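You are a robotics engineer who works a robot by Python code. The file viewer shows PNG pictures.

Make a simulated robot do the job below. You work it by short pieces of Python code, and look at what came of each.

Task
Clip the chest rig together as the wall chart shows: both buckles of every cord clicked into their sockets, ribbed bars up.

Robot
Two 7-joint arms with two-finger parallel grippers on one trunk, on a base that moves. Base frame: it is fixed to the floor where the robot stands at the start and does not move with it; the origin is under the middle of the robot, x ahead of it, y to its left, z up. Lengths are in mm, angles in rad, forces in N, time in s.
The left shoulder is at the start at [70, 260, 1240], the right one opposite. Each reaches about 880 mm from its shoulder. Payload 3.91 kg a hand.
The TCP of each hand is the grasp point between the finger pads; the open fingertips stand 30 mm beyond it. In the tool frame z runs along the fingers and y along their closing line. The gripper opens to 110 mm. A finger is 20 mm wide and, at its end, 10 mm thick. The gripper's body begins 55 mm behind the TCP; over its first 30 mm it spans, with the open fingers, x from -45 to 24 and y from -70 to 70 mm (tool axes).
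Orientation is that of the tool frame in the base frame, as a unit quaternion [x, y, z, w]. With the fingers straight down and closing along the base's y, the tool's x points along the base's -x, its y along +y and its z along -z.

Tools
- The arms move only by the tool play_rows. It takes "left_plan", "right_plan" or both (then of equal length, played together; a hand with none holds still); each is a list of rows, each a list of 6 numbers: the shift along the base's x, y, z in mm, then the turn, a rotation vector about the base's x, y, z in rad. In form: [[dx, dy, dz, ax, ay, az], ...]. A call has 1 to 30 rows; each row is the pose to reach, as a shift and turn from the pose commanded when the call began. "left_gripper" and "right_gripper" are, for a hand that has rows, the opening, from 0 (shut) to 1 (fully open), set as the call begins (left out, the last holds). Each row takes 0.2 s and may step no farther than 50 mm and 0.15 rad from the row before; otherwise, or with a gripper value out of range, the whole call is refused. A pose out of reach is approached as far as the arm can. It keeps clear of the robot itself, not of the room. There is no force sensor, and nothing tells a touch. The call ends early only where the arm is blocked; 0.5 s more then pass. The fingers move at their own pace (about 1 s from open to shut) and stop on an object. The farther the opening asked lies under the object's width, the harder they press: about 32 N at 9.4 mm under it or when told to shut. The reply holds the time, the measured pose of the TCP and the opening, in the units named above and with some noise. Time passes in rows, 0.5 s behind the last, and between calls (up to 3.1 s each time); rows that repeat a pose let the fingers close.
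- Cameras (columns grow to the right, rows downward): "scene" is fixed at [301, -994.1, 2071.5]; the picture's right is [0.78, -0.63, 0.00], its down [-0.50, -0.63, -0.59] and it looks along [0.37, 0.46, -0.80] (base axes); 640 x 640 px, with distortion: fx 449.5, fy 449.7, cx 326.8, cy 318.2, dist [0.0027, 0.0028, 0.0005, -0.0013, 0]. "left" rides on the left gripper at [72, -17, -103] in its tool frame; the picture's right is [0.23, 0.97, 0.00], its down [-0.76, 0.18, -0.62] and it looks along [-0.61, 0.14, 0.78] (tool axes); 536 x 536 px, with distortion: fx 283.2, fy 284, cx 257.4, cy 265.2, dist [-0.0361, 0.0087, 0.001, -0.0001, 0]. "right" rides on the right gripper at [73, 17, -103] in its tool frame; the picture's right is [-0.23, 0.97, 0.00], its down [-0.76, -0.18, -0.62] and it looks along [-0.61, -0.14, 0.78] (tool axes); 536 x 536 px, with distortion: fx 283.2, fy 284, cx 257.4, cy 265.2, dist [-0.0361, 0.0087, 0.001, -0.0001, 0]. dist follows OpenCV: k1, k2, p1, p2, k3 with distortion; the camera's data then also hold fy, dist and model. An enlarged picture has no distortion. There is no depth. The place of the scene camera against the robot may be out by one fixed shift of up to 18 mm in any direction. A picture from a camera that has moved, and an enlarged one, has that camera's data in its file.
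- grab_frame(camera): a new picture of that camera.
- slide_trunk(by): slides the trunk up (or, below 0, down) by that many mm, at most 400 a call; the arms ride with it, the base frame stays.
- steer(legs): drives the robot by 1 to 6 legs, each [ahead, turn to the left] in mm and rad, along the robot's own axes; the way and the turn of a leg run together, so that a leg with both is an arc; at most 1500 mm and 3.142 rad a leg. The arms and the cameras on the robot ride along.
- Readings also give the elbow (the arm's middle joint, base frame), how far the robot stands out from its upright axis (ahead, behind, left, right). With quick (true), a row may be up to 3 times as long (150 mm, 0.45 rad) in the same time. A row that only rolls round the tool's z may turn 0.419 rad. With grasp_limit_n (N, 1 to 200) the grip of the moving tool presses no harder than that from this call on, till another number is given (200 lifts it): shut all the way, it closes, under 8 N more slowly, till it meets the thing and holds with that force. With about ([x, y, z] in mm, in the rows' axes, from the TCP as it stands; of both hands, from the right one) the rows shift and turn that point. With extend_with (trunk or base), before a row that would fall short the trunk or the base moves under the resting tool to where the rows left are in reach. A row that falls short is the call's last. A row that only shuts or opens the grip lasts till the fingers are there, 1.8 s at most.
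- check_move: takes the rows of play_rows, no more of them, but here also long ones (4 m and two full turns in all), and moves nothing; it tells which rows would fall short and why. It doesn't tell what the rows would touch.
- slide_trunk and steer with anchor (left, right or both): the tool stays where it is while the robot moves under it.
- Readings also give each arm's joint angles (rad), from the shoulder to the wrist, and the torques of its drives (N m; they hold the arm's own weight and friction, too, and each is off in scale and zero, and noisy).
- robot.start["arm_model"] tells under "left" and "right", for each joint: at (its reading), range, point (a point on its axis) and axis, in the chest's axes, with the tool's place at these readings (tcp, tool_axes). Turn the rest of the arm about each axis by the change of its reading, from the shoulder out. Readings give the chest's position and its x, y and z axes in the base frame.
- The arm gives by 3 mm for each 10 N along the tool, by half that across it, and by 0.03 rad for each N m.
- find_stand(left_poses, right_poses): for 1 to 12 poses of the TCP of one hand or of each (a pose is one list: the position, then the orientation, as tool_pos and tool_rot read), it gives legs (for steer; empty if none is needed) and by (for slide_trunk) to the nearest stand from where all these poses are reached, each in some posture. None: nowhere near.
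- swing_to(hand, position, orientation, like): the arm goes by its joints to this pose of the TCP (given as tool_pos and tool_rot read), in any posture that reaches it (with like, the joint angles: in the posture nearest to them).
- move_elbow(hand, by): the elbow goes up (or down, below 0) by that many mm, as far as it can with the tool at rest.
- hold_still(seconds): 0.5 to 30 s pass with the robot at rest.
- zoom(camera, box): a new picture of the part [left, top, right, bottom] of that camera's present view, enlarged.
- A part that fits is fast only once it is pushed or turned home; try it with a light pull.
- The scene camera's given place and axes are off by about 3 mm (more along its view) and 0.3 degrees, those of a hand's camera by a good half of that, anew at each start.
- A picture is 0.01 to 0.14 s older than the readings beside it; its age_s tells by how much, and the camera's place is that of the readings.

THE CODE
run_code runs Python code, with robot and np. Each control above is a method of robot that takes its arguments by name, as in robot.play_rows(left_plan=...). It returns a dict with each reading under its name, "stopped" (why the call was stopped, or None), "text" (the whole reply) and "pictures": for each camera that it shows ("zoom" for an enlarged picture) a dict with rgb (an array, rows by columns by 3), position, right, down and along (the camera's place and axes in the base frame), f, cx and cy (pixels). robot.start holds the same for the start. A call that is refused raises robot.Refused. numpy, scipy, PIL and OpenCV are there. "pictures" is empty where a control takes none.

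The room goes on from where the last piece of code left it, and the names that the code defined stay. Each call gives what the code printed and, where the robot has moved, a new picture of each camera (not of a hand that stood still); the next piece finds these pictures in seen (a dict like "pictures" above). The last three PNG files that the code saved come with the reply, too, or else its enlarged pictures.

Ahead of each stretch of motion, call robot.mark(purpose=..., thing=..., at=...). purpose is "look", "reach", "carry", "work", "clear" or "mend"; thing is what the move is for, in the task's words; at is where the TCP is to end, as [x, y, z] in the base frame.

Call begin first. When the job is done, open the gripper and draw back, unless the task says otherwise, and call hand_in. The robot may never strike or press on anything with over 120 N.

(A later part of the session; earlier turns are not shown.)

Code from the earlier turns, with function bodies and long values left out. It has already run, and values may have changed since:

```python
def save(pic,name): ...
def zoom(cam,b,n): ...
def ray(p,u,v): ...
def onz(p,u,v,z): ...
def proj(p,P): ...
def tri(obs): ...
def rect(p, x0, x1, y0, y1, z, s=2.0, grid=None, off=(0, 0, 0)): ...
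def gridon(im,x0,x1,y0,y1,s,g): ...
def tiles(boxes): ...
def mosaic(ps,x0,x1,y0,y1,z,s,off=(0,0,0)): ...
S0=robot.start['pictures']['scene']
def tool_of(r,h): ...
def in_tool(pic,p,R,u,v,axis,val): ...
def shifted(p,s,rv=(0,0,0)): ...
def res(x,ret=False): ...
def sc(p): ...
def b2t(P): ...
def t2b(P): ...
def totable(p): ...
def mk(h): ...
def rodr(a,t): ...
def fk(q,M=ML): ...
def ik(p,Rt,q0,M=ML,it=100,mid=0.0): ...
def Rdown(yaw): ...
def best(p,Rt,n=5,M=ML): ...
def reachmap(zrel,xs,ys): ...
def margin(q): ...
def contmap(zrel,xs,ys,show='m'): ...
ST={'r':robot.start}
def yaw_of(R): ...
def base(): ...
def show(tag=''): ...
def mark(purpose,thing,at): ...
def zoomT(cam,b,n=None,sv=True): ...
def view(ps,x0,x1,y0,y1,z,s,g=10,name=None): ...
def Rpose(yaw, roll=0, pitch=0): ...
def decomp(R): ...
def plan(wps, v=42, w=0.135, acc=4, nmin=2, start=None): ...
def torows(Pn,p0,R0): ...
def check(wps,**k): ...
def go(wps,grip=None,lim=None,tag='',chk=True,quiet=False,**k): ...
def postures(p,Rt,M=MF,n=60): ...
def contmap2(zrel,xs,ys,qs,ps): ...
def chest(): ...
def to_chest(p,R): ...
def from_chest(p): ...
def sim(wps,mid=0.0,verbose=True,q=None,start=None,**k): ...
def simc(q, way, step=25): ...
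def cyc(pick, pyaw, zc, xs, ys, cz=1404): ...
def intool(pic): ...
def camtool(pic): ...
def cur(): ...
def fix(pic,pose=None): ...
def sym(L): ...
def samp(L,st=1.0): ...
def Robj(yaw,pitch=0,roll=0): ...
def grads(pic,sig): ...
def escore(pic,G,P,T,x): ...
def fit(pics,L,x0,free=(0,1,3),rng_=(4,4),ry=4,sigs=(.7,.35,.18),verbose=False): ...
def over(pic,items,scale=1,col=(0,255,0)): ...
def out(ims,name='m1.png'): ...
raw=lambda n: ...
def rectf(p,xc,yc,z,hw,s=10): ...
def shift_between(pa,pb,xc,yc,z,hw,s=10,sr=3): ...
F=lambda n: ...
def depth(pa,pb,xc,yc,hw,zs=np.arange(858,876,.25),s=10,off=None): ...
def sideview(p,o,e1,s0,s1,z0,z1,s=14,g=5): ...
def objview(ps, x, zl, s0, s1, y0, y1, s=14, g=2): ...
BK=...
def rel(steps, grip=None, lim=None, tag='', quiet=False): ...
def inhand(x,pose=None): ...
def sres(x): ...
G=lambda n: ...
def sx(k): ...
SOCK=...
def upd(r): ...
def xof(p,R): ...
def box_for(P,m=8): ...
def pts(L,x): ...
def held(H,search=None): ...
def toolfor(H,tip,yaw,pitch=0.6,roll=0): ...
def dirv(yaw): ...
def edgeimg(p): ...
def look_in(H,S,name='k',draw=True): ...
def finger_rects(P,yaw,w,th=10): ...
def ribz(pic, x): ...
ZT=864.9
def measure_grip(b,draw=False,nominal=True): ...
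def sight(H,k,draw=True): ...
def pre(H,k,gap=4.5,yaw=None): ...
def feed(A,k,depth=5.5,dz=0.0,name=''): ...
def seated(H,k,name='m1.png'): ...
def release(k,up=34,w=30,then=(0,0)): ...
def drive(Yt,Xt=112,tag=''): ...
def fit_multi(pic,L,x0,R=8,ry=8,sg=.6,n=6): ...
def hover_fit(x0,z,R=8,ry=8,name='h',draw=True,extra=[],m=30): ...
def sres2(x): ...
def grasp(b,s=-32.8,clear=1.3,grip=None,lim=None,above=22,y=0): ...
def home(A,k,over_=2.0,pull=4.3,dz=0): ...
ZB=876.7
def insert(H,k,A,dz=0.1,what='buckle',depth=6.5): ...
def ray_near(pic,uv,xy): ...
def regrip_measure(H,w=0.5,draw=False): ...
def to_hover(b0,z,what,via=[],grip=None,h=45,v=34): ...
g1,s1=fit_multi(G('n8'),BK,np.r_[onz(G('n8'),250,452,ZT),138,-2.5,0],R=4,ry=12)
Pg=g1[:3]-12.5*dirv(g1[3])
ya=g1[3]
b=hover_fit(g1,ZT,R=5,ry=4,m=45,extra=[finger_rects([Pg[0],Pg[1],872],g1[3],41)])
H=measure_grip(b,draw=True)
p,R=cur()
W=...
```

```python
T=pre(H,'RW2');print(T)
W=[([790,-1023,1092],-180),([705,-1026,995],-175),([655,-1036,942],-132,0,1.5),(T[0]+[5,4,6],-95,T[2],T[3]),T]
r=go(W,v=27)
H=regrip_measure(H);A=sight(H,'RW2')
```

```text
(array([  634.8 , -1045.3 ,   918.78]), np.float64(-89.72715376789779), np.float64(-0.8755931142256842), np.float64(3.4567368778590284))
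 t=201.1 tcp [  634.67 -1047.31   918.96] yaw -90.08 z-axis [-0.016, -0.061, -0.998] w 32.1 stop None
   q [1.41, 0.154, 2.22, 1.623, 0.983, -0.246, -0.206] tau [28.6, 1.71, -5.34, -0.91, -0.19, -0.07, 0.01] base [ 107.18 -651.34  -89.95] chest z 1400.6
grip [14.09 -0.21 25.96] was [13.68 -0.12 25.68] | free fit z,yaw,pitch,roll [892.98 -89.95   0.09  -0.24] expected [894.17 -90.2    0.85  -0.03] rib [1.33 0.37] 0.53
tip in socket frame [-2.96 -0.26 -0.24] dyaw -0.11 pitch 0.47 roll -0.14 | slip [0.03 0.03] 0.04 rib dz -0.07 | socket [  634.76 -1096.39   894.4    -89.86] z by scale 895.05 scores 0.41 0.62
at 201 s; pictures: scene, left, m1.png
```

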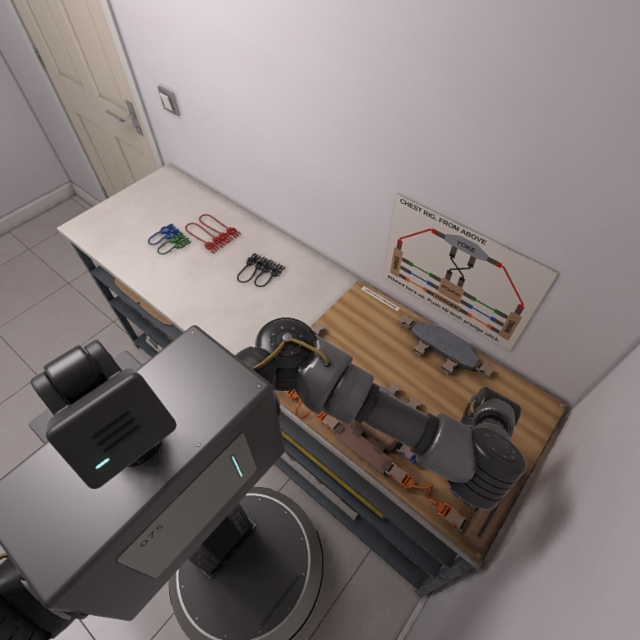

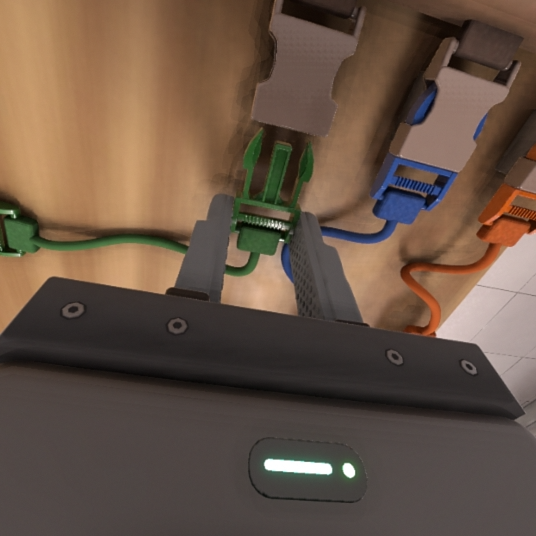

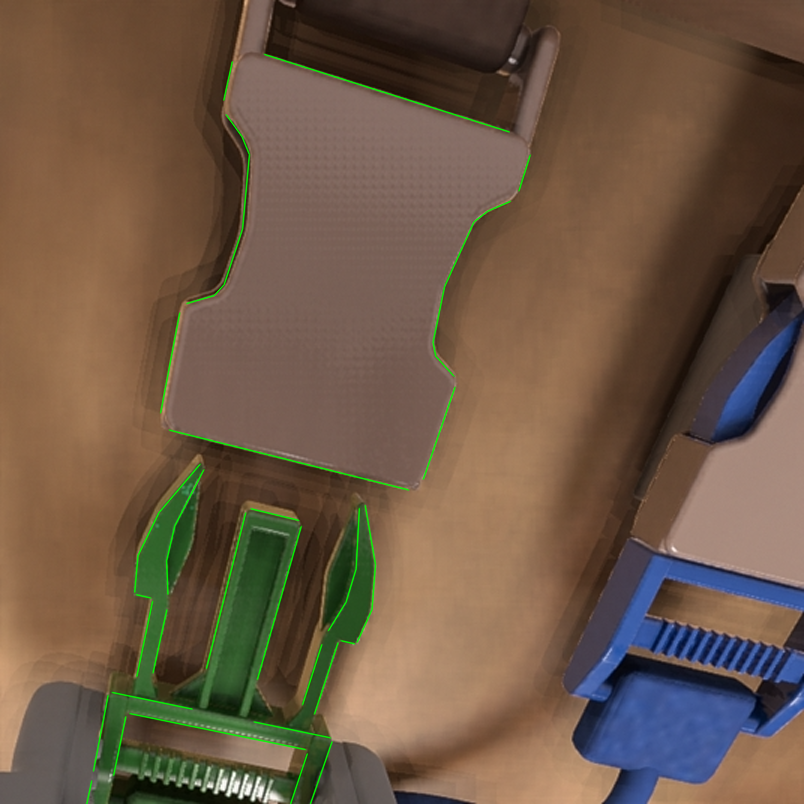

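```python
res_=insert(H,'RW2',A,dz=0.15,what='green buckle')
def handmap(x0,x1,y0,y1,z=878,s=3,name='m2.png'):
    fr=fix(robot.grab_frame(camera='left')['pictures']['left'],cur());out([gridon(mosaic([fr],x0,x1,y0,y1,z,s),x0,x1,y0,y1,s,20)],name)
handmap(600,830,-1120,-950)
```

```text
t=202.0 tcp [  635.11 -1056.19   919.55] yaw -90.16 z-axis [-0.016, -0.057, -0.998] w 32.1 stop None
   q [1.414, 0.15, 2.217, 1.597, 0.977, -0.223, -0.18] tau [31.65, 1.87, -6.49, -1.42, -0.08, -0.32, 0.03] base [ 107.18 -651.34  -89.95] chest z 1400.6
tip in socket frame [ 5.53 -0.3   0.17] dyaw -0.30 pitch 0.24 roll -0.12 | slip [ 0.01 -0.03] -0.06 rib dz -0.03 | socket [  635.1  -1096.74   894.4    -90.12] z by scale 895.05 scores 0.36 0.63
 t=204.1 tcp [  636.07 -1080.38   918.18] yaw -90.26 z-axis [-0.017, -0.06, -0.998] w 32.1 stop None
   q [1.419, 0.147, 2.218, 1.52, 0.963, -0.18, -0.112] tau [31.72, 2.82, -7.36, -0.49, -0.83, 0.2, -0.01] base [ 107.16 -651.44  -90.06] chest z 1400.5
seated: tip in socket frame [30.23 -0.53 -1.06] slip [-0.02 -0.11] socket [  636.17 -1096.38   894.4    -90.03] z by scale 894.12
at 204 s; pictures: scene, left, m1.png, m2.png
```

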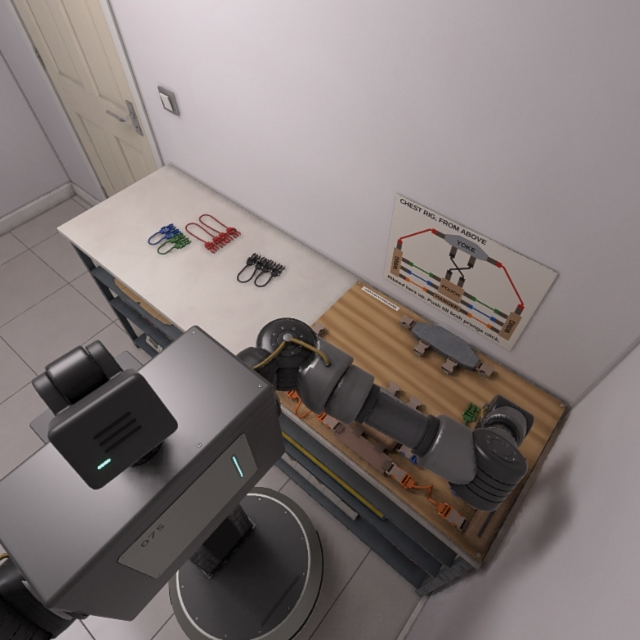

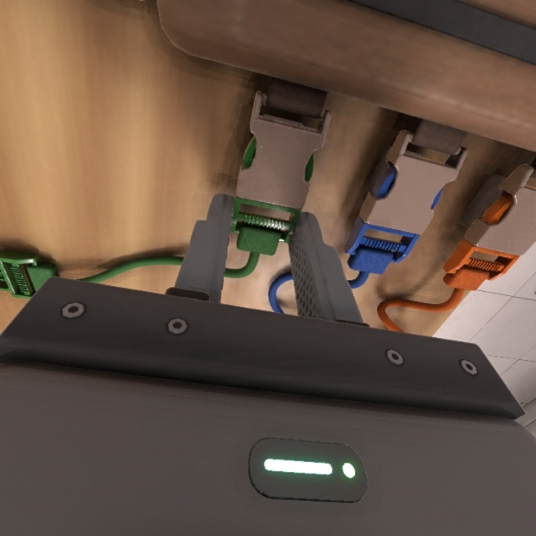

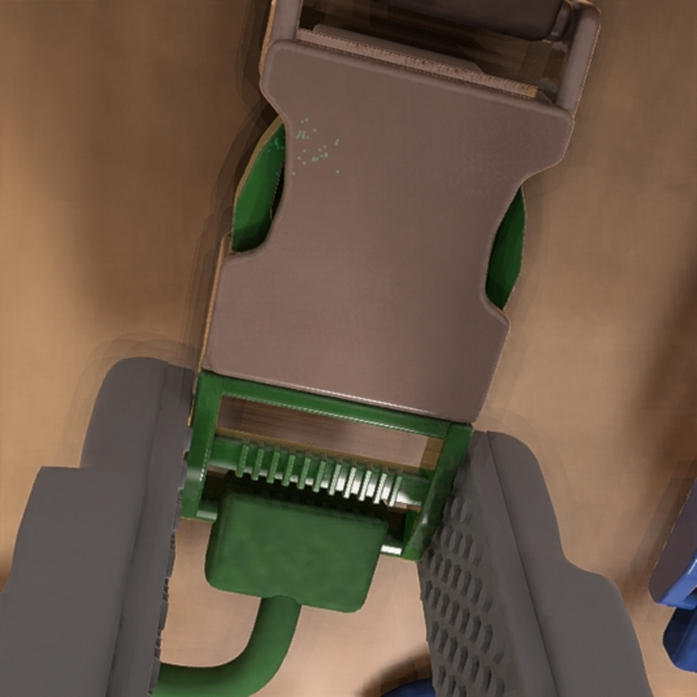

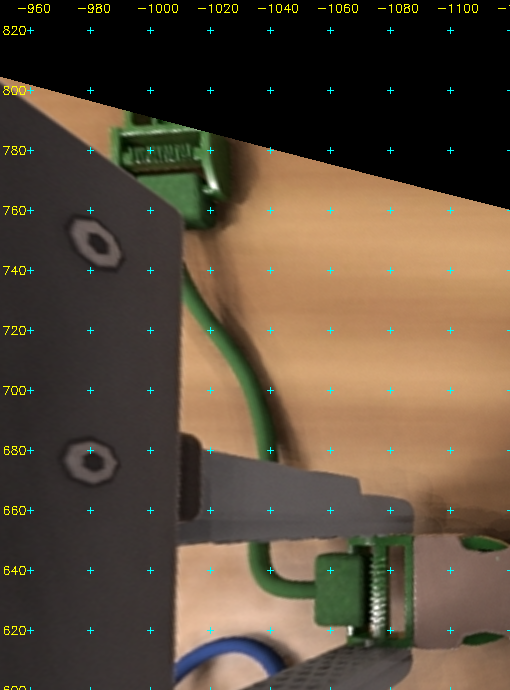

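```python
release('RW2',up=30,then=(5,3),w=41)
b=to_hover((785,-1005,0),ZB,'green cord, second buckle',grip=30)
```

```text
t=208.9 tcp [  751.3  -1004.37   949.71] yaw 0.11 z-axis [0.004, 0.001, -1.0] w 30.3 stop None
   q [1.503, 0.476, 2.262, 1.452, 0.906, 0.012, 1.192] tau [26.05, 1.55, -5.63, -1.53, -0.14, 0.07, -0.01] base [ 107.18 -651.34  -89.95] chest z 1402.8
buckle [  786.09 -1004.75   876.7      3.68    -2.5      0.  ] 0.61 | free [  786.07 -1004.76   876.53     3.7     -2.05     0.4 ] 0.59 rib dz -0.54
at 209 s; pictures: scene, left, m1.png
```

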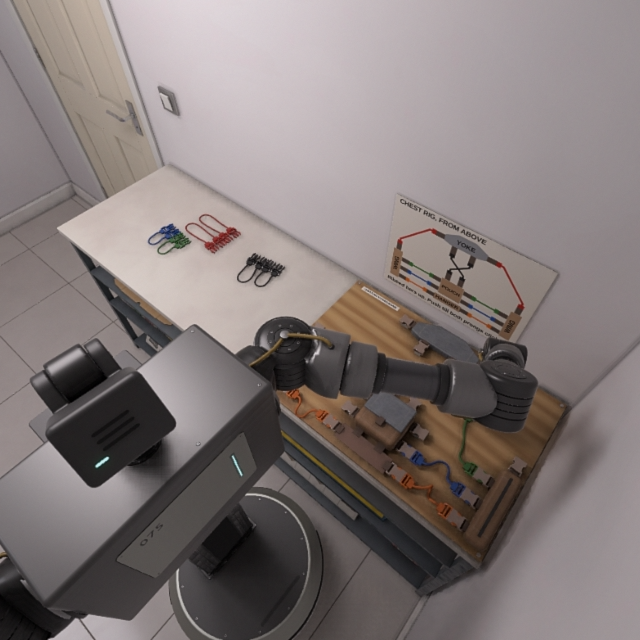

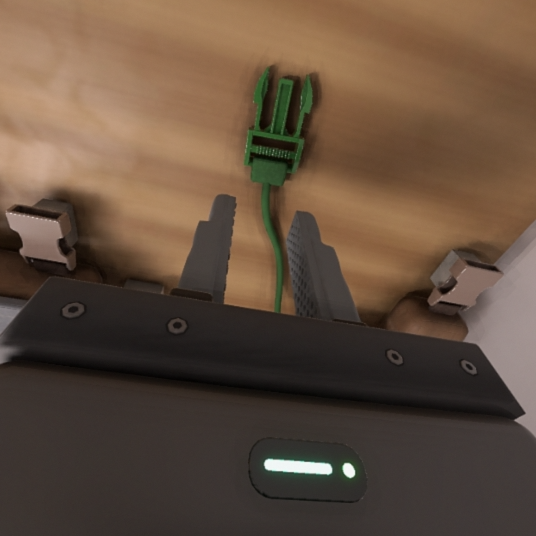

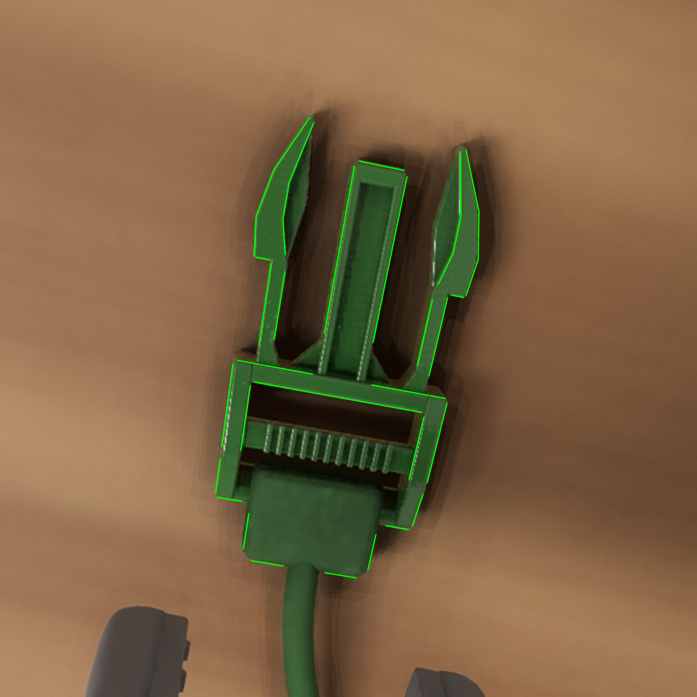

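```python
grasp(b,clear=1.3,s=-33);H=measure_grip(b)
T=pre(H,'PR2');mark('carry','green cord, second buckle to the pouch',T[0]);p,R=cur()
r=go([(p+[-8,-2,16],7),([694,-1020,928],45,0,2),(T[0]+[8,-5,5],85,T[2],T[3]),T],v=27)
H=regrip_measure(H);A=sight(H,'PR2')
```

```text
gripped t=211.1 tcp [  755.35 -1006.52   902.22] yaw 3.65 z-axis [-0.002, 0.002, -1.0] w 21.0 stop None
   q [1.321, 0.469, 2.265, 1.272, 0.956, -0.052, 1.403] tau [25.2, 3.84, -5.3, -1.24, -0.17, 0.16, 0.02] base [ 107.18 -651.34  -89.95] chest z 1404.9
grip [33.15 -0.66 24.98] pose [  788.32 -1003.71   877.17     5.07    -1.12     0.11] free fit [876.84   5.04   0.16   0.23] 0.66
 t=214.6 tcp [  634.13 -1016.31   918.99] yaw 88.94 z-axis [0.0, 0.031, -1.0] w 20.9 stop None
   q [1.492, 0.22, 2.375, 1.691, 0.784, -0.133, 2.819] tau [27.35, 0.77, -4.91, -0.66, 0.0, 0.22, -0.05] base [ 107.18 -651.34  -89.95] chest z 1403.3
grip [33.38 -0.38 24.7 ] was [33.15 -0.66 24.98] | free fit z,yaw,pitch,roll [894.83  89.4    2.01   0.67] expected [895.06  90.36   0.81  -0.03] rib [0.75 0.23] 0.51
tip in socket frame [-5.    0.21  1.7 ] dyaw -0.78 pitch 1.41 roll 0.32 | slip [-0.03  0.02] -0.02 rib dz 0.19 | socket [ 634.89 -946.66  894.4    90.72] z by scale 894.56 scores 0.48 0.39
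at 215 s; pictures: scene, left, m1.png
```

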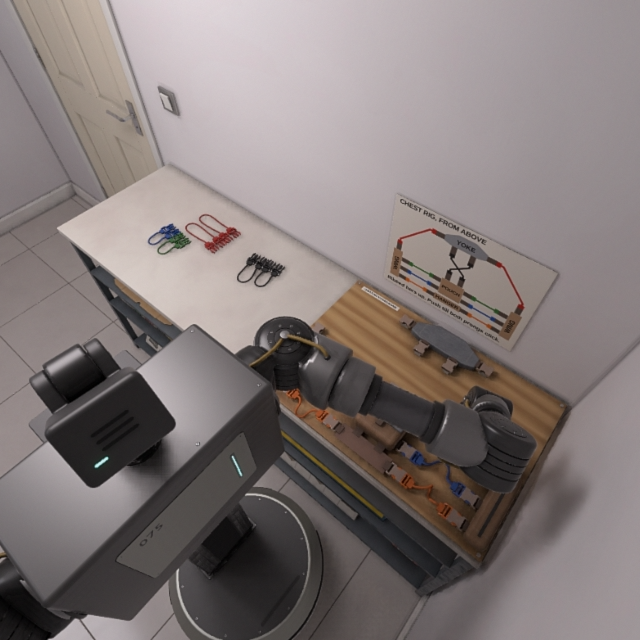

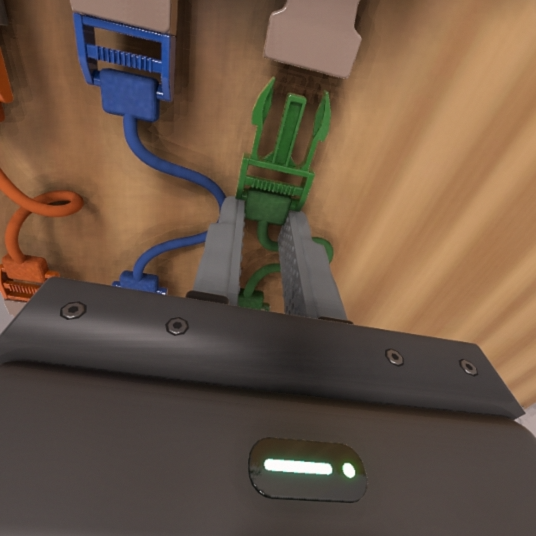

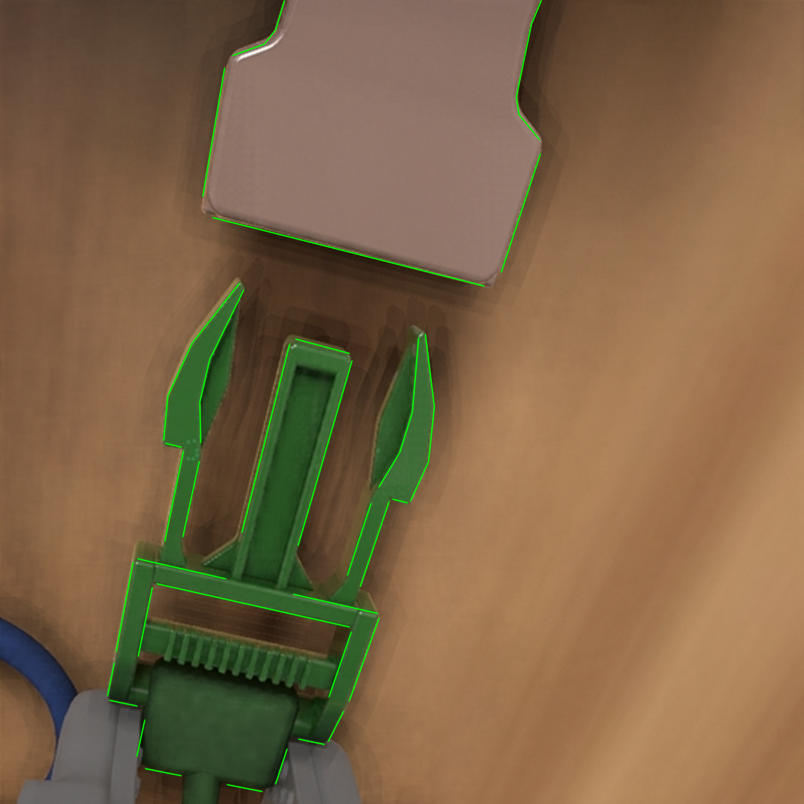

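```python
res_=insert(H,'PR2',A,dz=-0.2,what='green buckle')
```

```text
t=215.6 tcp [  634.81 -1005.22   916.64] yaw 89.59 z-axis [-0.001, 0.031, -1.0] w 20.9 stop None
   q [1.482, 0.23, 2.379, 1.712, 0.787, -0.157, 2.805] tau [26.46, 1.86, -4.84, -0.69, -0.15, 0.54, -0.01] base [ 107.18 -651.34  -89.95] chest z 1403.3
tip in socket frame [ 5.81 -0.32 -0.69] dyaw -0.09 pitch 1.37 roll 0.37 | slip [ 0.   -0.03] 0.02 rib dz 0.29 | socket [ 634.3  -946.44  894.4    90.28] z by scale 893.45 scores 0.42 0.51
 t=217.8 tcp [ 634.53 -980.63  917.97] yaw 89.69 z-axis [-0.001, 0.033, -0.999] w 20.9 stop None
   q [1.471, 0.246, 2.374, 1.773, 0.805, -0.208, 2.744] tau [28.51, 0.4, -4.72, -1.35, 0.13, -0.15, 0.03] base [ 107.2  -651.24  -89.95] chest z 1403.0
seated: tip in socket frame [30.47  0.08  0.78] slip [0.05 0.06] socket [ 634.36 -946.37  894.4    90.23] z by scale 894.80
at 218 s; pictures: scene, left, m1.png
```

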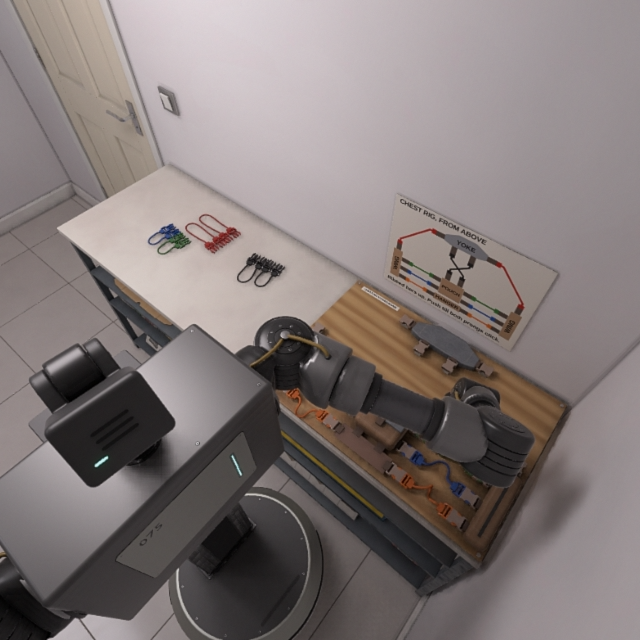

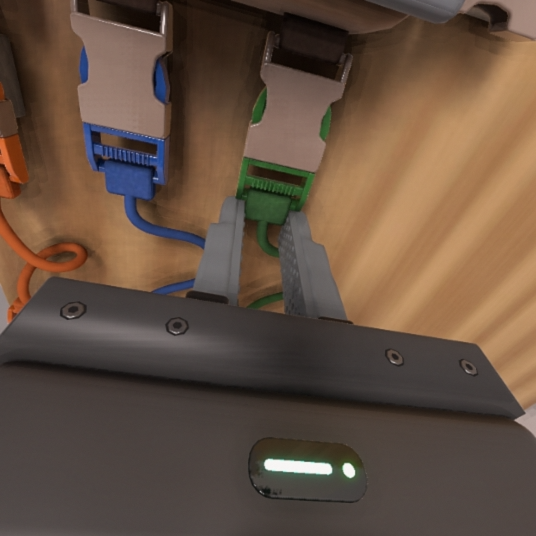

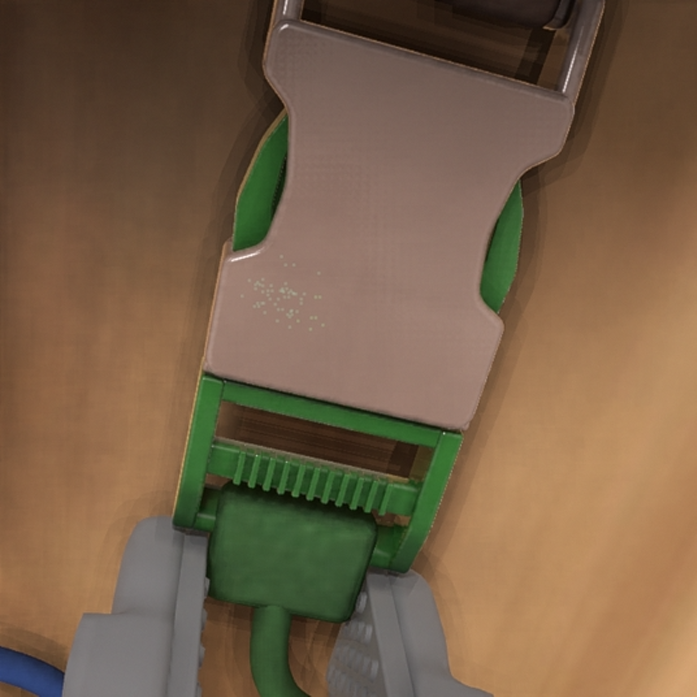

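```python
zoomT('scene',[228,238,298,308],'p1',False)
k1,s1=fit_multi(G('p1'),BK,[821,-88,ZT,10,-2.5,0],R=5,ry=6);kk=[k1]
for dy in(-39,-68.5,-107.5):
    x,s=fit_multi(G('p1'),BK,np.r_[k1[:3]+Robj(11)@[0,dy,0],11,-2.5,0],R=4,ry=4);kk.append(x);print(x,s)
print(k1,s1)
out([over(G('p1'),[(BK,x) for x in kk]),gridon(mosaic([G('p1')],690,880,-240,-50,866,3.3),690,880,-240,-50,3.3,10)])
print('table end',onz(G(S0),57,228,860),onz(G(S0),168,165,860))
release('PR2',up=45,then=(8,0));
```

```text
[ 825.31 -131.18  864.9     8.82   -2.5     0.  ] 0.48953626876634826
[ 831.03 -160.28  864.9     9.01   -2.5     0.  ] 0.4835828518967594
[ 837.48 -198.79  864.9     9.49   -2.5     0.  ] 0.5392523272993383
[818.78 -92.59 864.9    9.65  -2.5    0.  ] 0.6322770112002162
table end [451.59 615.36 860.  ] [986.36 611.71 860.  ]
at 219 s; pictures: scene, left, m1.png
```

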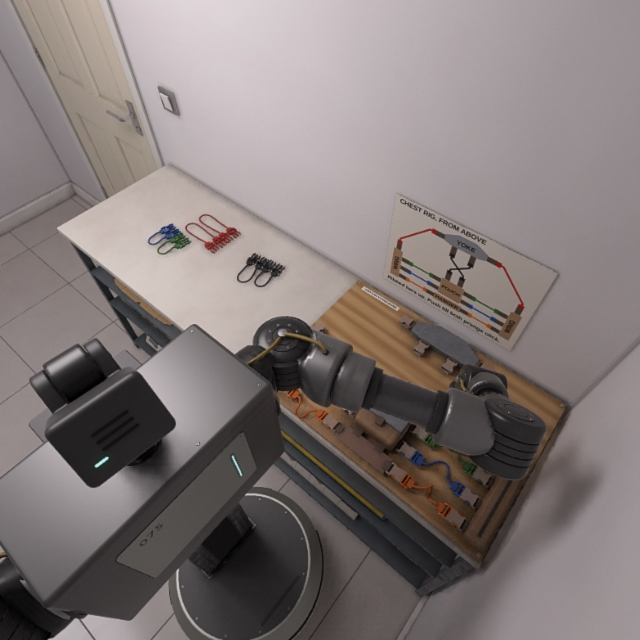

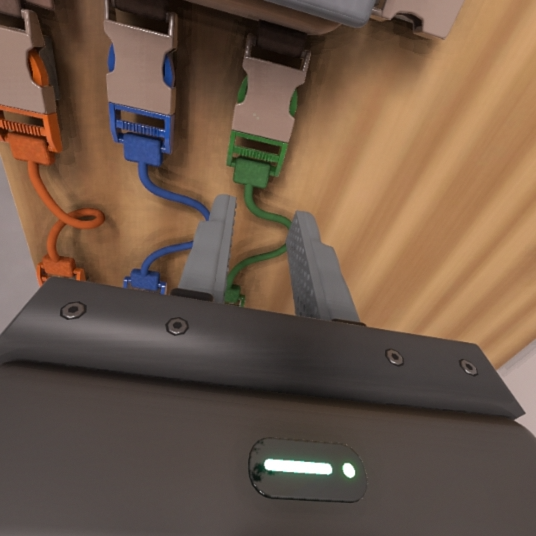

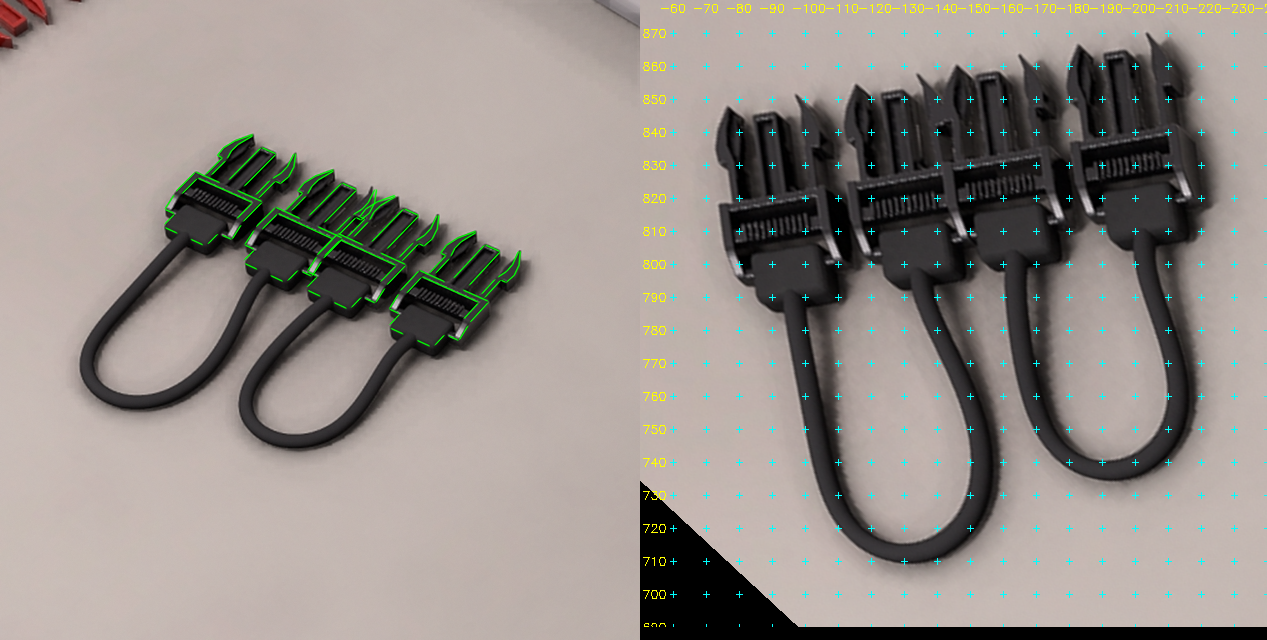

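```python
mid=(kk[1]+kk[2])/2;P=mid[:3]-41.5*dirv(mid[3]);print(P,mid[3])
mark('reach','jammed pair of black buckles',[P[0],P[1],891.5])
go([([720,-900,1000],60),([785,-690,1000],10)],v=42,quiet=True,grip=0)
drive(-110)
r=go([([P[0]-2,P[1],932],mid[3])],v=30)
def pair_fit(xa,xb,z,name='pp'):
    xa=np.r_[xa[:2],z,xa[3],-2.5,0];xb=np.r_[xb[:2],z,xb[3],-2.5,0]
    zoomT('left',box_for(np.vstack([pts(BK,xa),pts(BK,xb),[(xa[:3]+xb[:3])/2-55*dirv(xa[3])]]),10),name,False)
    a,sa=fit_multi(F(name),BK,xa,R=4,ry=4);b,sb=fit_multi(F(name),BK,xb,R=4,ry=4);print(a,'%.2f'%sa,b,'%.2f'%sb,Robj(a[3]).T@(b[:3]-a[:3]))
    return a,b
a,b=pair_fit(kk[1],kk[2],ZT);mid=(a+b)/2;P=mid[:3]-41*dirv(mid[3])
im=over(F('pp'),[(BK,a),(BK,b),finger_rects([P[0],P[1],866],mid[3],0)],1.6);out([im])
```

```text
[ 787.17 -152.16  864.9 ] 8.912457152834705
[[-541.341181764541, -0.0009480530833631432]]
 t=226.3 tcp [ 786.07 -147.71  999.38] yaw 10.25 z-axis [-0.003, -0.004, -1.0] w 0.1 stop None
   q [1.367, 1.007, 2.124, 1.777, 1.225, -0.182, 0.536] tau [6.43, 4.24, -6.52, -0.5, -0.03, 0.11, 0.0] base [ 114.37 -103.98  -90.12] chest z 1401.8
 t=227.9 tcp [ 784.96 -151.59  932.81] yaw 8.97 z-axis [-0.001, -0.004, -1.0] w 0.1 stop None
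   q [1.216, 1.028, 2.417, 1.646, 1.047, -0.22, 0.607] tau [6.99, 6.32, -6.37, -0.09, 0.01, 0.03, -0.01] base [ 114.37 -103.98  -90.12] chest z 1403.2
[ 826.57 -130.25  864.9     9.32   -2.5     0.  ] 0.49 [ 832.17 -159.23  864.9     9.58   -2.5     0.  ] 0.35 [  0.83 -29.5    0.  ]
at 228 s; pictures: scene, right, left, m1.png
```

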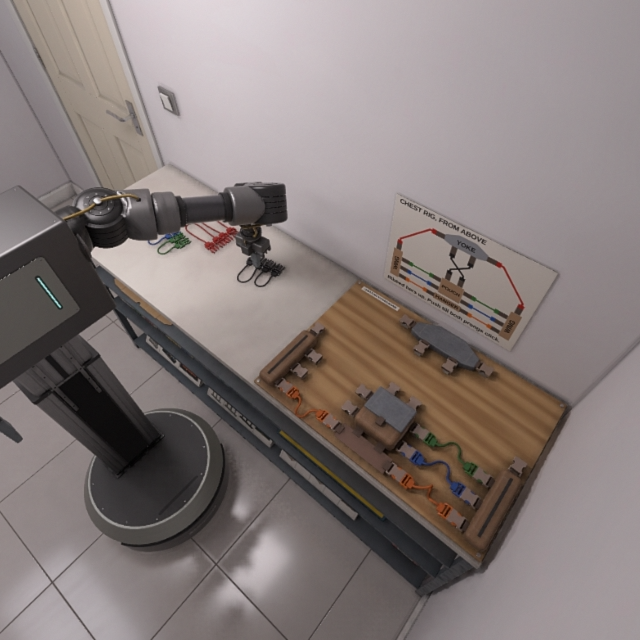

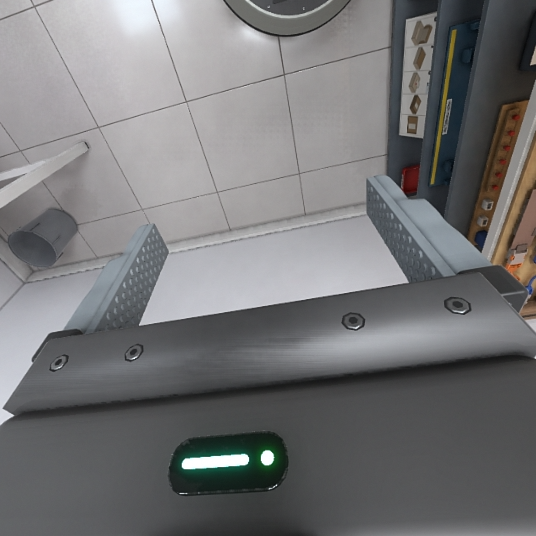

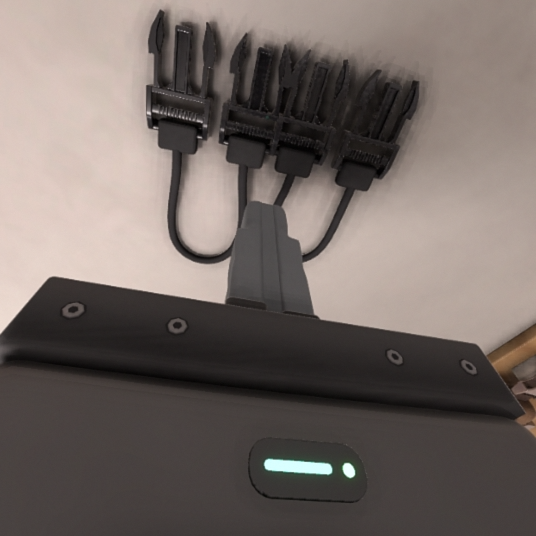

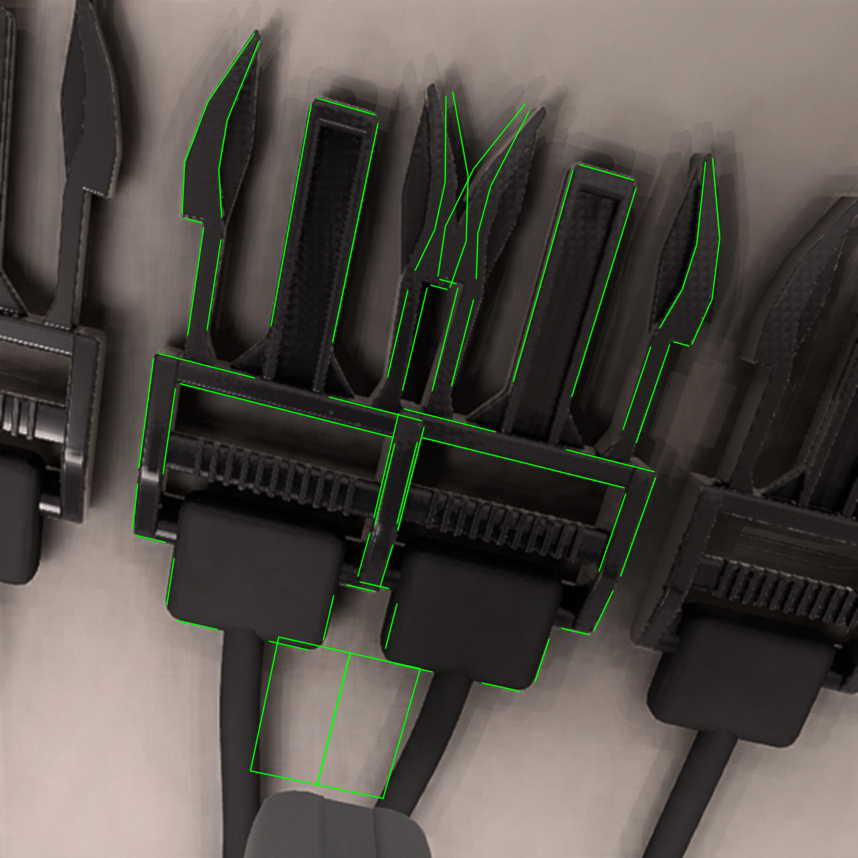

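```python
def to_gap(a,b,z):
    mid=(a+b)/2;off=(Robj(a[3]).T@(b[:3]-a[:3]))[0];ya=mid[3]+np.degrees(np.arctan2(off,22));ya+=360*round((ST['yaw']-ya)/360)
    P=mid[:3]-30.8*dirv(mid[3])-10.0*dirv(ya);P[2]=z+25.4+1.0
    go([(P-2*dirv(ya)+[0,0,14],ya),(P-2*dirv(ya)+[0,0,2],ya),(P,ya)],v=14,tag='in gap')
mark('work','part the jammed black buckles',[P[0],P[1],891.5])
to_gap(a,b,ZT)
zoomT('left',[175,60,385,290],'q0')
rel([[0,0,0]]*4,grip=7.6,tag='step 1')
zoomT('left',[175,60,385,290],'q1')
```

```text
in gap t=229.8 tcp [ 789.36 -151.79  890.19] yaw 11.57 z-axis [0.004, -0.001, -1.0] w 0.1 stop None
   q [1.005, 0.969, 2.552, 1.506, 1.052, -0.281, 0.789] tau [6.68, 9.87, -6.41, -0.03, -0.05, 0.17, -0.07] base [ 114.37 -103.98  -90.12] chest z 1403.4
step 1 t=231.2 tcp [ 789.53 -151.91  890.05] yaw 11.57 z-axis [0.004, -0.001, -1.0] w 7.9 stop None
   q [1.005, 0.969, 2.552, 1.506, 1.052, -0.279, 0.789] tau [6.39, 9.36, -5.78, 0.0, -0.13, 0.11, 0.04] base [ 114.37 -103.98  -90.12] chest z 1403.4
at 231 s; pictures: scene, left, q0.png, q1.png
```

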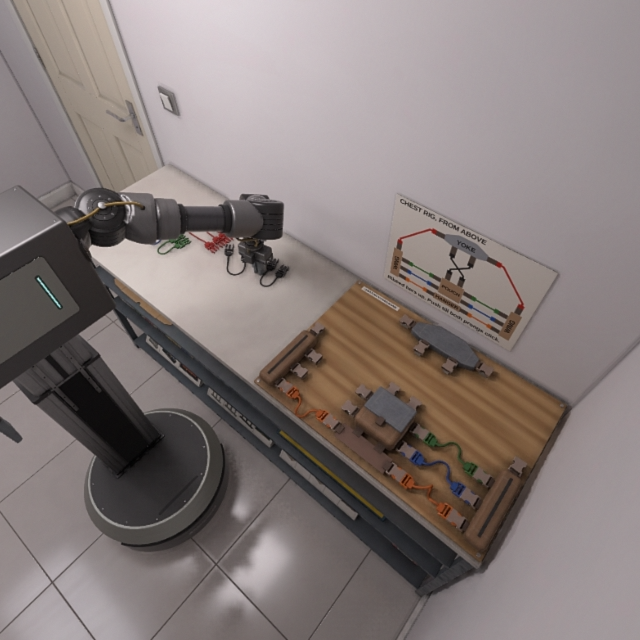

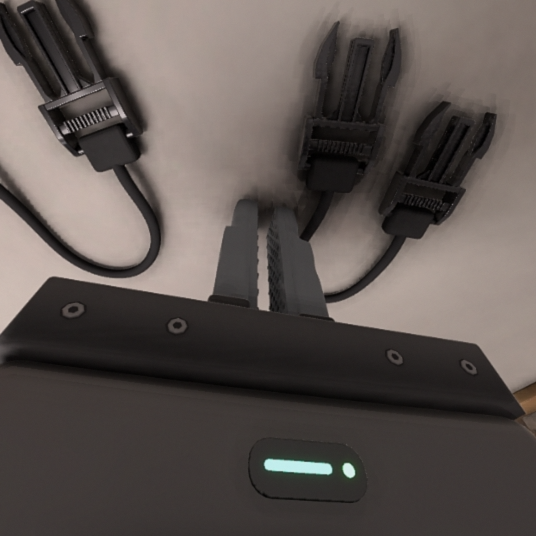

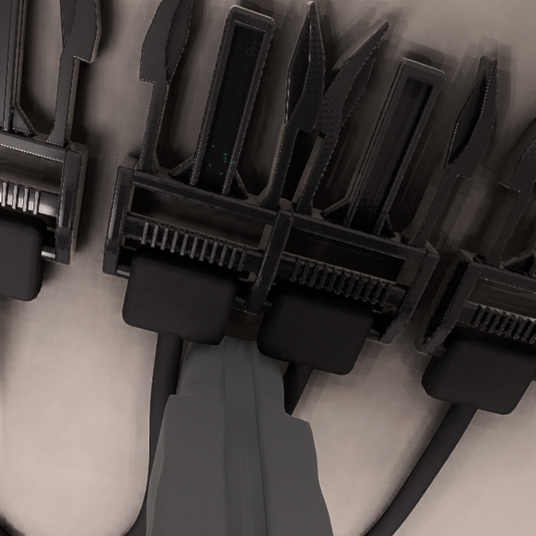

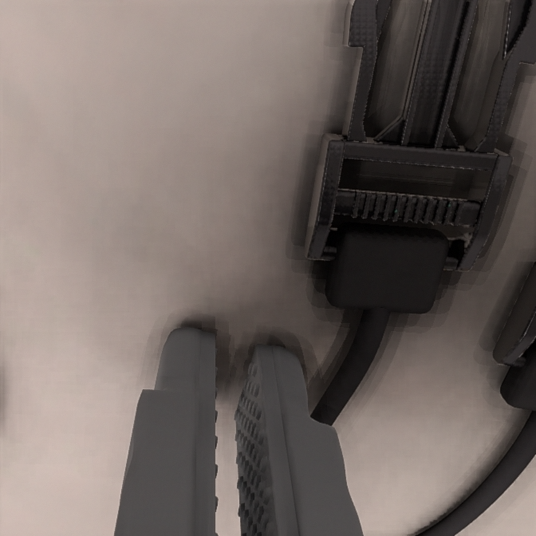

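```python
zoomT('left',[280,10,510,250],'q2',False);zoomT('scene',[208,228,298,318],'q3',False)
fr=fix(robot.grab_frame(camera='left')['pictures']['left'],cur())
out([gridon(mosaic([G('q3'),fr],690,900,-260,40,866,3),690,900,-260,40,3,20)])
ka,s=fit_multi(F('q2'),BK,np.r_[onz(fr,345,122,868)[:2],ZT,10,-2.5,0],R=5,ry=10);print(ka,s)
kb,s=fit_multi(F('q2'),BK,np.r_[onz(fr,432,183,868)[:2],ZT,10,-2.5,0],R=5,ry=14);print(kb,s)
def fr_for(b,s=-32.8,w=29,z=862): P=b[:3]+s*dirv(b[3]);return finger_rects([P[0],P[1],z],b[3],w)
out([over(F('q2'),[(BK,ka),(BK,kb),fr_for(ka),fr_for(kb)],1.5)],'m2.png')
```

```text
[ 848.84 -161.39  864.9    20.12   -2.5     0.  ] 0.40637281263910807
[ 845.3  -213.35  864.9    13.98   -2.5     0.  ] 0.4677141992944024
at 231 s; pictures: m1.png, m2.png
```

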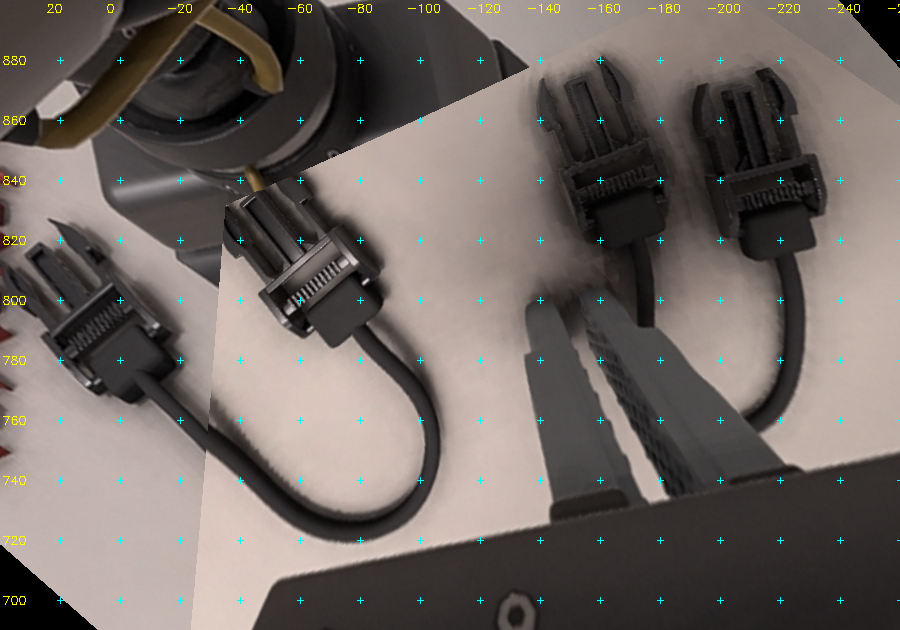

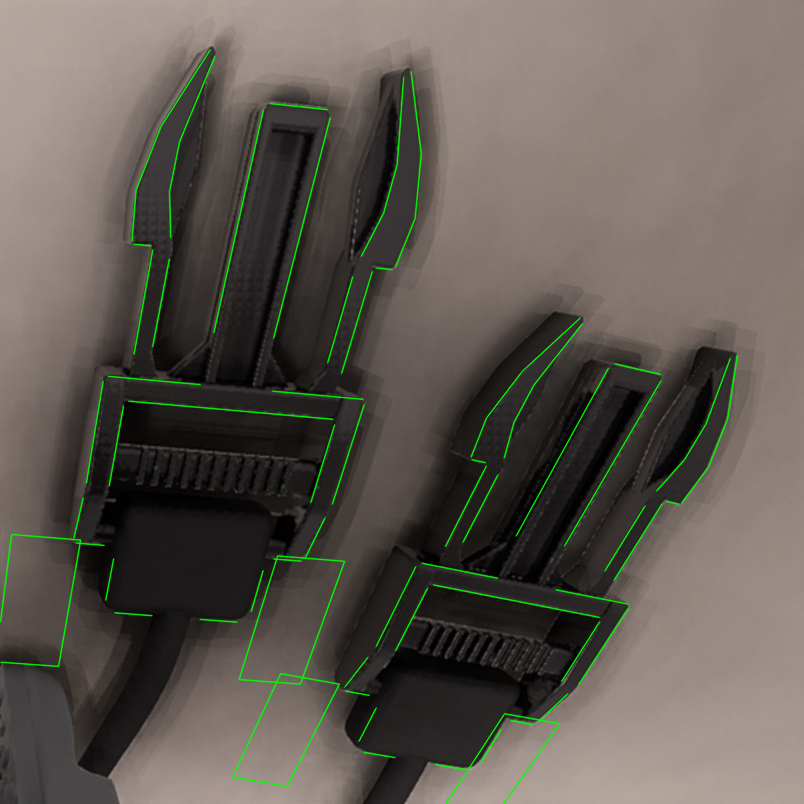

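```python
Pg=ka[:3]-33.3*dirv(ka[3]);mark('reach','short black cord, first buckle',[Pg[0],Pg[1],891.5]);p,R=cur()
go([(p+[1,0,18],12)],v=20,quiet=True)
go([([Pg[0],Pg[1],912],ka[3])],v=20,grip=29,quiet=True)
b=hover_fit(ka,ZT,R=3,ry=2,m=20)
grasp(b,clear=1.3,s=-33.2,above=12);H=measure_grip(b,draw=True);p,R=cur()
mark('carry','short black cord, first buckle to the pouch',pre(H,'PTR')[0])
r=go([(p+[0,0,40],16),([805,-200,1040],-40),([785,-250,1155],-110)],v=32)
zoomT('scene',[230,215,330,315],'r1')
```

```text
buckle [ 848.56 -161.12  864.9    20.06   -2.5     0.  ] 0.51 | free [ 848.43 -160.85  864.99   19.8    -3.64    3.83] 0.49 rib dz 0.08
gripped t=235.1 tcp [ 816.58 -172.74  891.72] yaw 19.89 z-axis [0.002, -0.004, -1.0] w 20.9 stop None
   q [0.963, 0.923, 2.463, 1.377, 1.129, -0.278, 1.089] tau [7.85, 11.15, -6.03, -0.11, -0.11, 0.12, 0.0] base [ 114.37 -103.98  -90.12] chest z 1402.0
grip [33.76  0.1  26.81] pose [ 848.42 -161.46  864.94   19.55   -1.88    0.37] free fit [864.12  19.64  -1.36   0.74] 0.49
 t=239.7 tcp [ 785.97 -250.86 1154.04] yaw -109.85 z-axis [-0.007, 0.005, -1.0] w 20.9 stop None
   q [1.963, 0.714, 1.611, 1.972, 1.176, 0.161, -1.485] tau [13.28, -4.96, -6.38, -2.92, -0.01, 0.2, 0.03] base [ 114.37 -103.98  -90.12] chest z 1403.6
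at 241 s; pictures: scene, left, m1.png, r1.png
```

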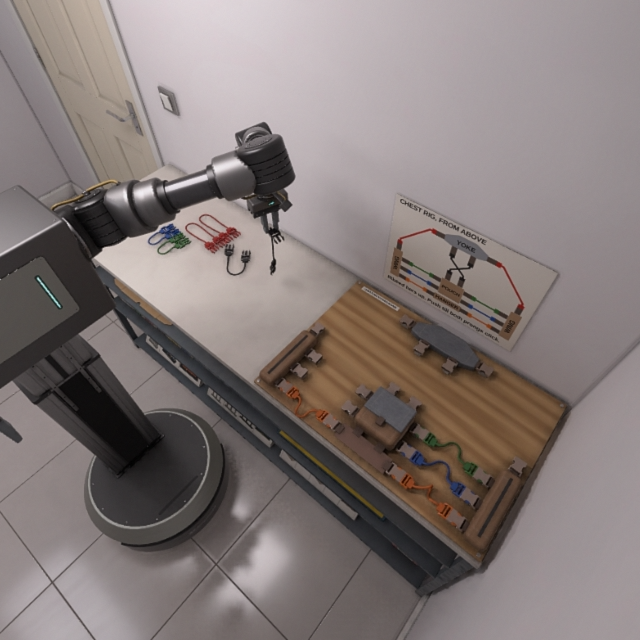

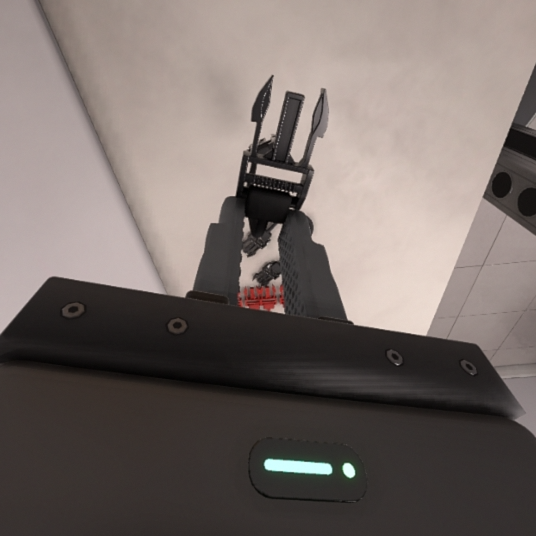

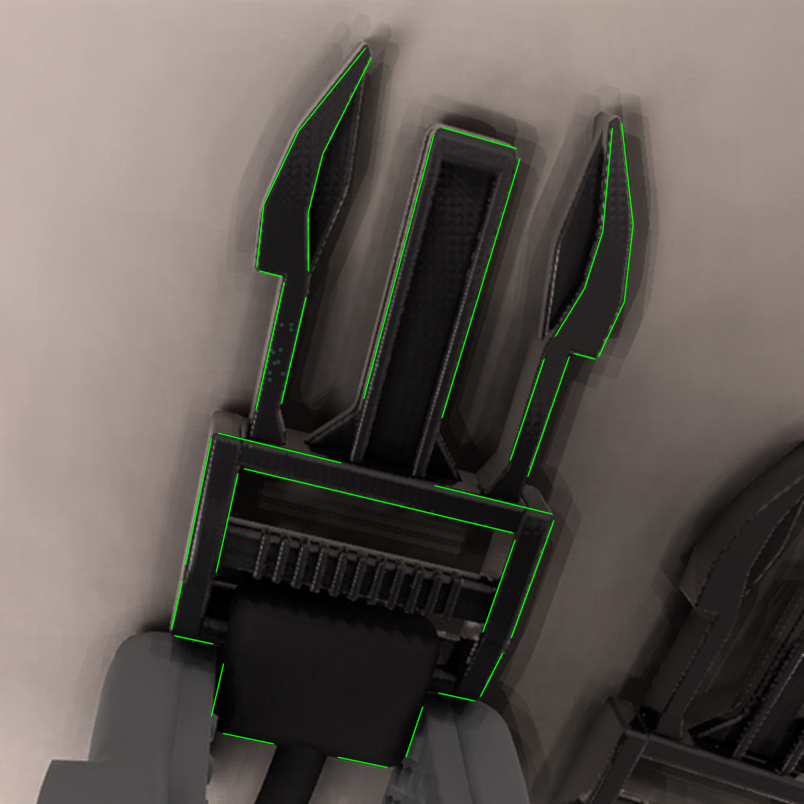

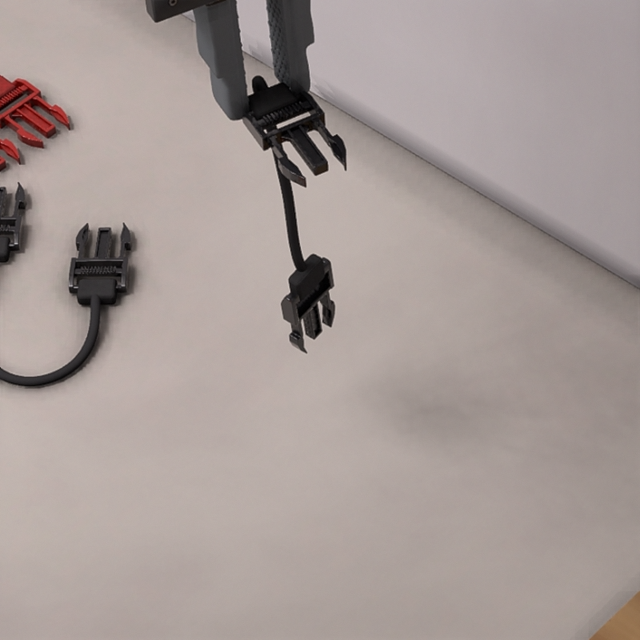

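```python
import inspect
show()
print(H)
print(SOCK)
```

```text
 t=239.7 tcp [ 785.97 -250.86 1154.04] yaw -109.85 z-axis [-0.007, 0.005, -1.0] w 20.9 stop None
   q [1.963, 0.714, 1.611, 1.972, 1.176, 0.161, -1.485] tau [13.28, -4.96, -6.38, -2.92, -0.01, 0.2, 0.03] base [ 114.37 -103.98  -90.12] chest z 1403.6
(array([33.76,  0.1 , 26.81]), array([[ 1.  ,  0.01,  0.03],
       [ 0.01, -1.  ,  0.01],
       [ 0.03, -0.01, -1.  ]]))
{'LW0': (np.float64(501.05261510721056), np.float64(-568.576586905232), 90), 'LW1': (np.float64(566.8891882470888), np.float64(-568.3505108290183), 90), 'LW2': (np.float64(632.758641523853), np.float64(-568.1055327167828), 90), 'LWT': (736.6, -491.2, 180), 'PL0': (np.float64(501.4842171398077), np.float64(-704.6648614708323), -90), 'PL1': (np.float64(567.1470637276059), np.float64(-717.332711774701), -90), 'PL2': (np.float64(633.0999655311252), np.float64(-717.1553349919648), -90), 'PR0': (np.float64(502.3842716825607), np.float64(-960.1131406827807), 90), 'PR1': (568.1, -947.4, 90), 'PR2': (634.1, -947.1, 90), 'RW0': (np.float64(502.7767708958295), np.float64(-1096.1464335894773), -90), 'RW1': (568.7, -1095.8, -90), 'RW2': (np.float64(634.6818592810198), np.float64(-1095.4978342266472), -90), 'RWT': (np.float64(738.5238861811222), np.float64(-1172.8734939482397), 180), 'PTL': (710, -794.5, 180), 'PTR': (710.3, -867.5, 180), 'YBL': (np.float64(847.8480779192346), np.float64(-781.1642877357608), 0), 'YBR': (np.float64(848.2134687165758), np.float64(-881.3443389386523), 0), 'YL': (np.float64(924.1948105145252), np.float64(-671.1232952846983), -90), 'YR': (np.float64(925.390674836444), np.float64(-990.5298058914441), 90)}
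at 241 s; pictures: none, as the robot has not moved
```

```python
zoomT('scene',[0,0,640,640],'all')
zoomT('scene',[250,270,570,590],'board')
zoomT('scene',[180,130,380,330],'hang')
```

```text
at 246 s; pictures: all.png, board.png, hang.png
```

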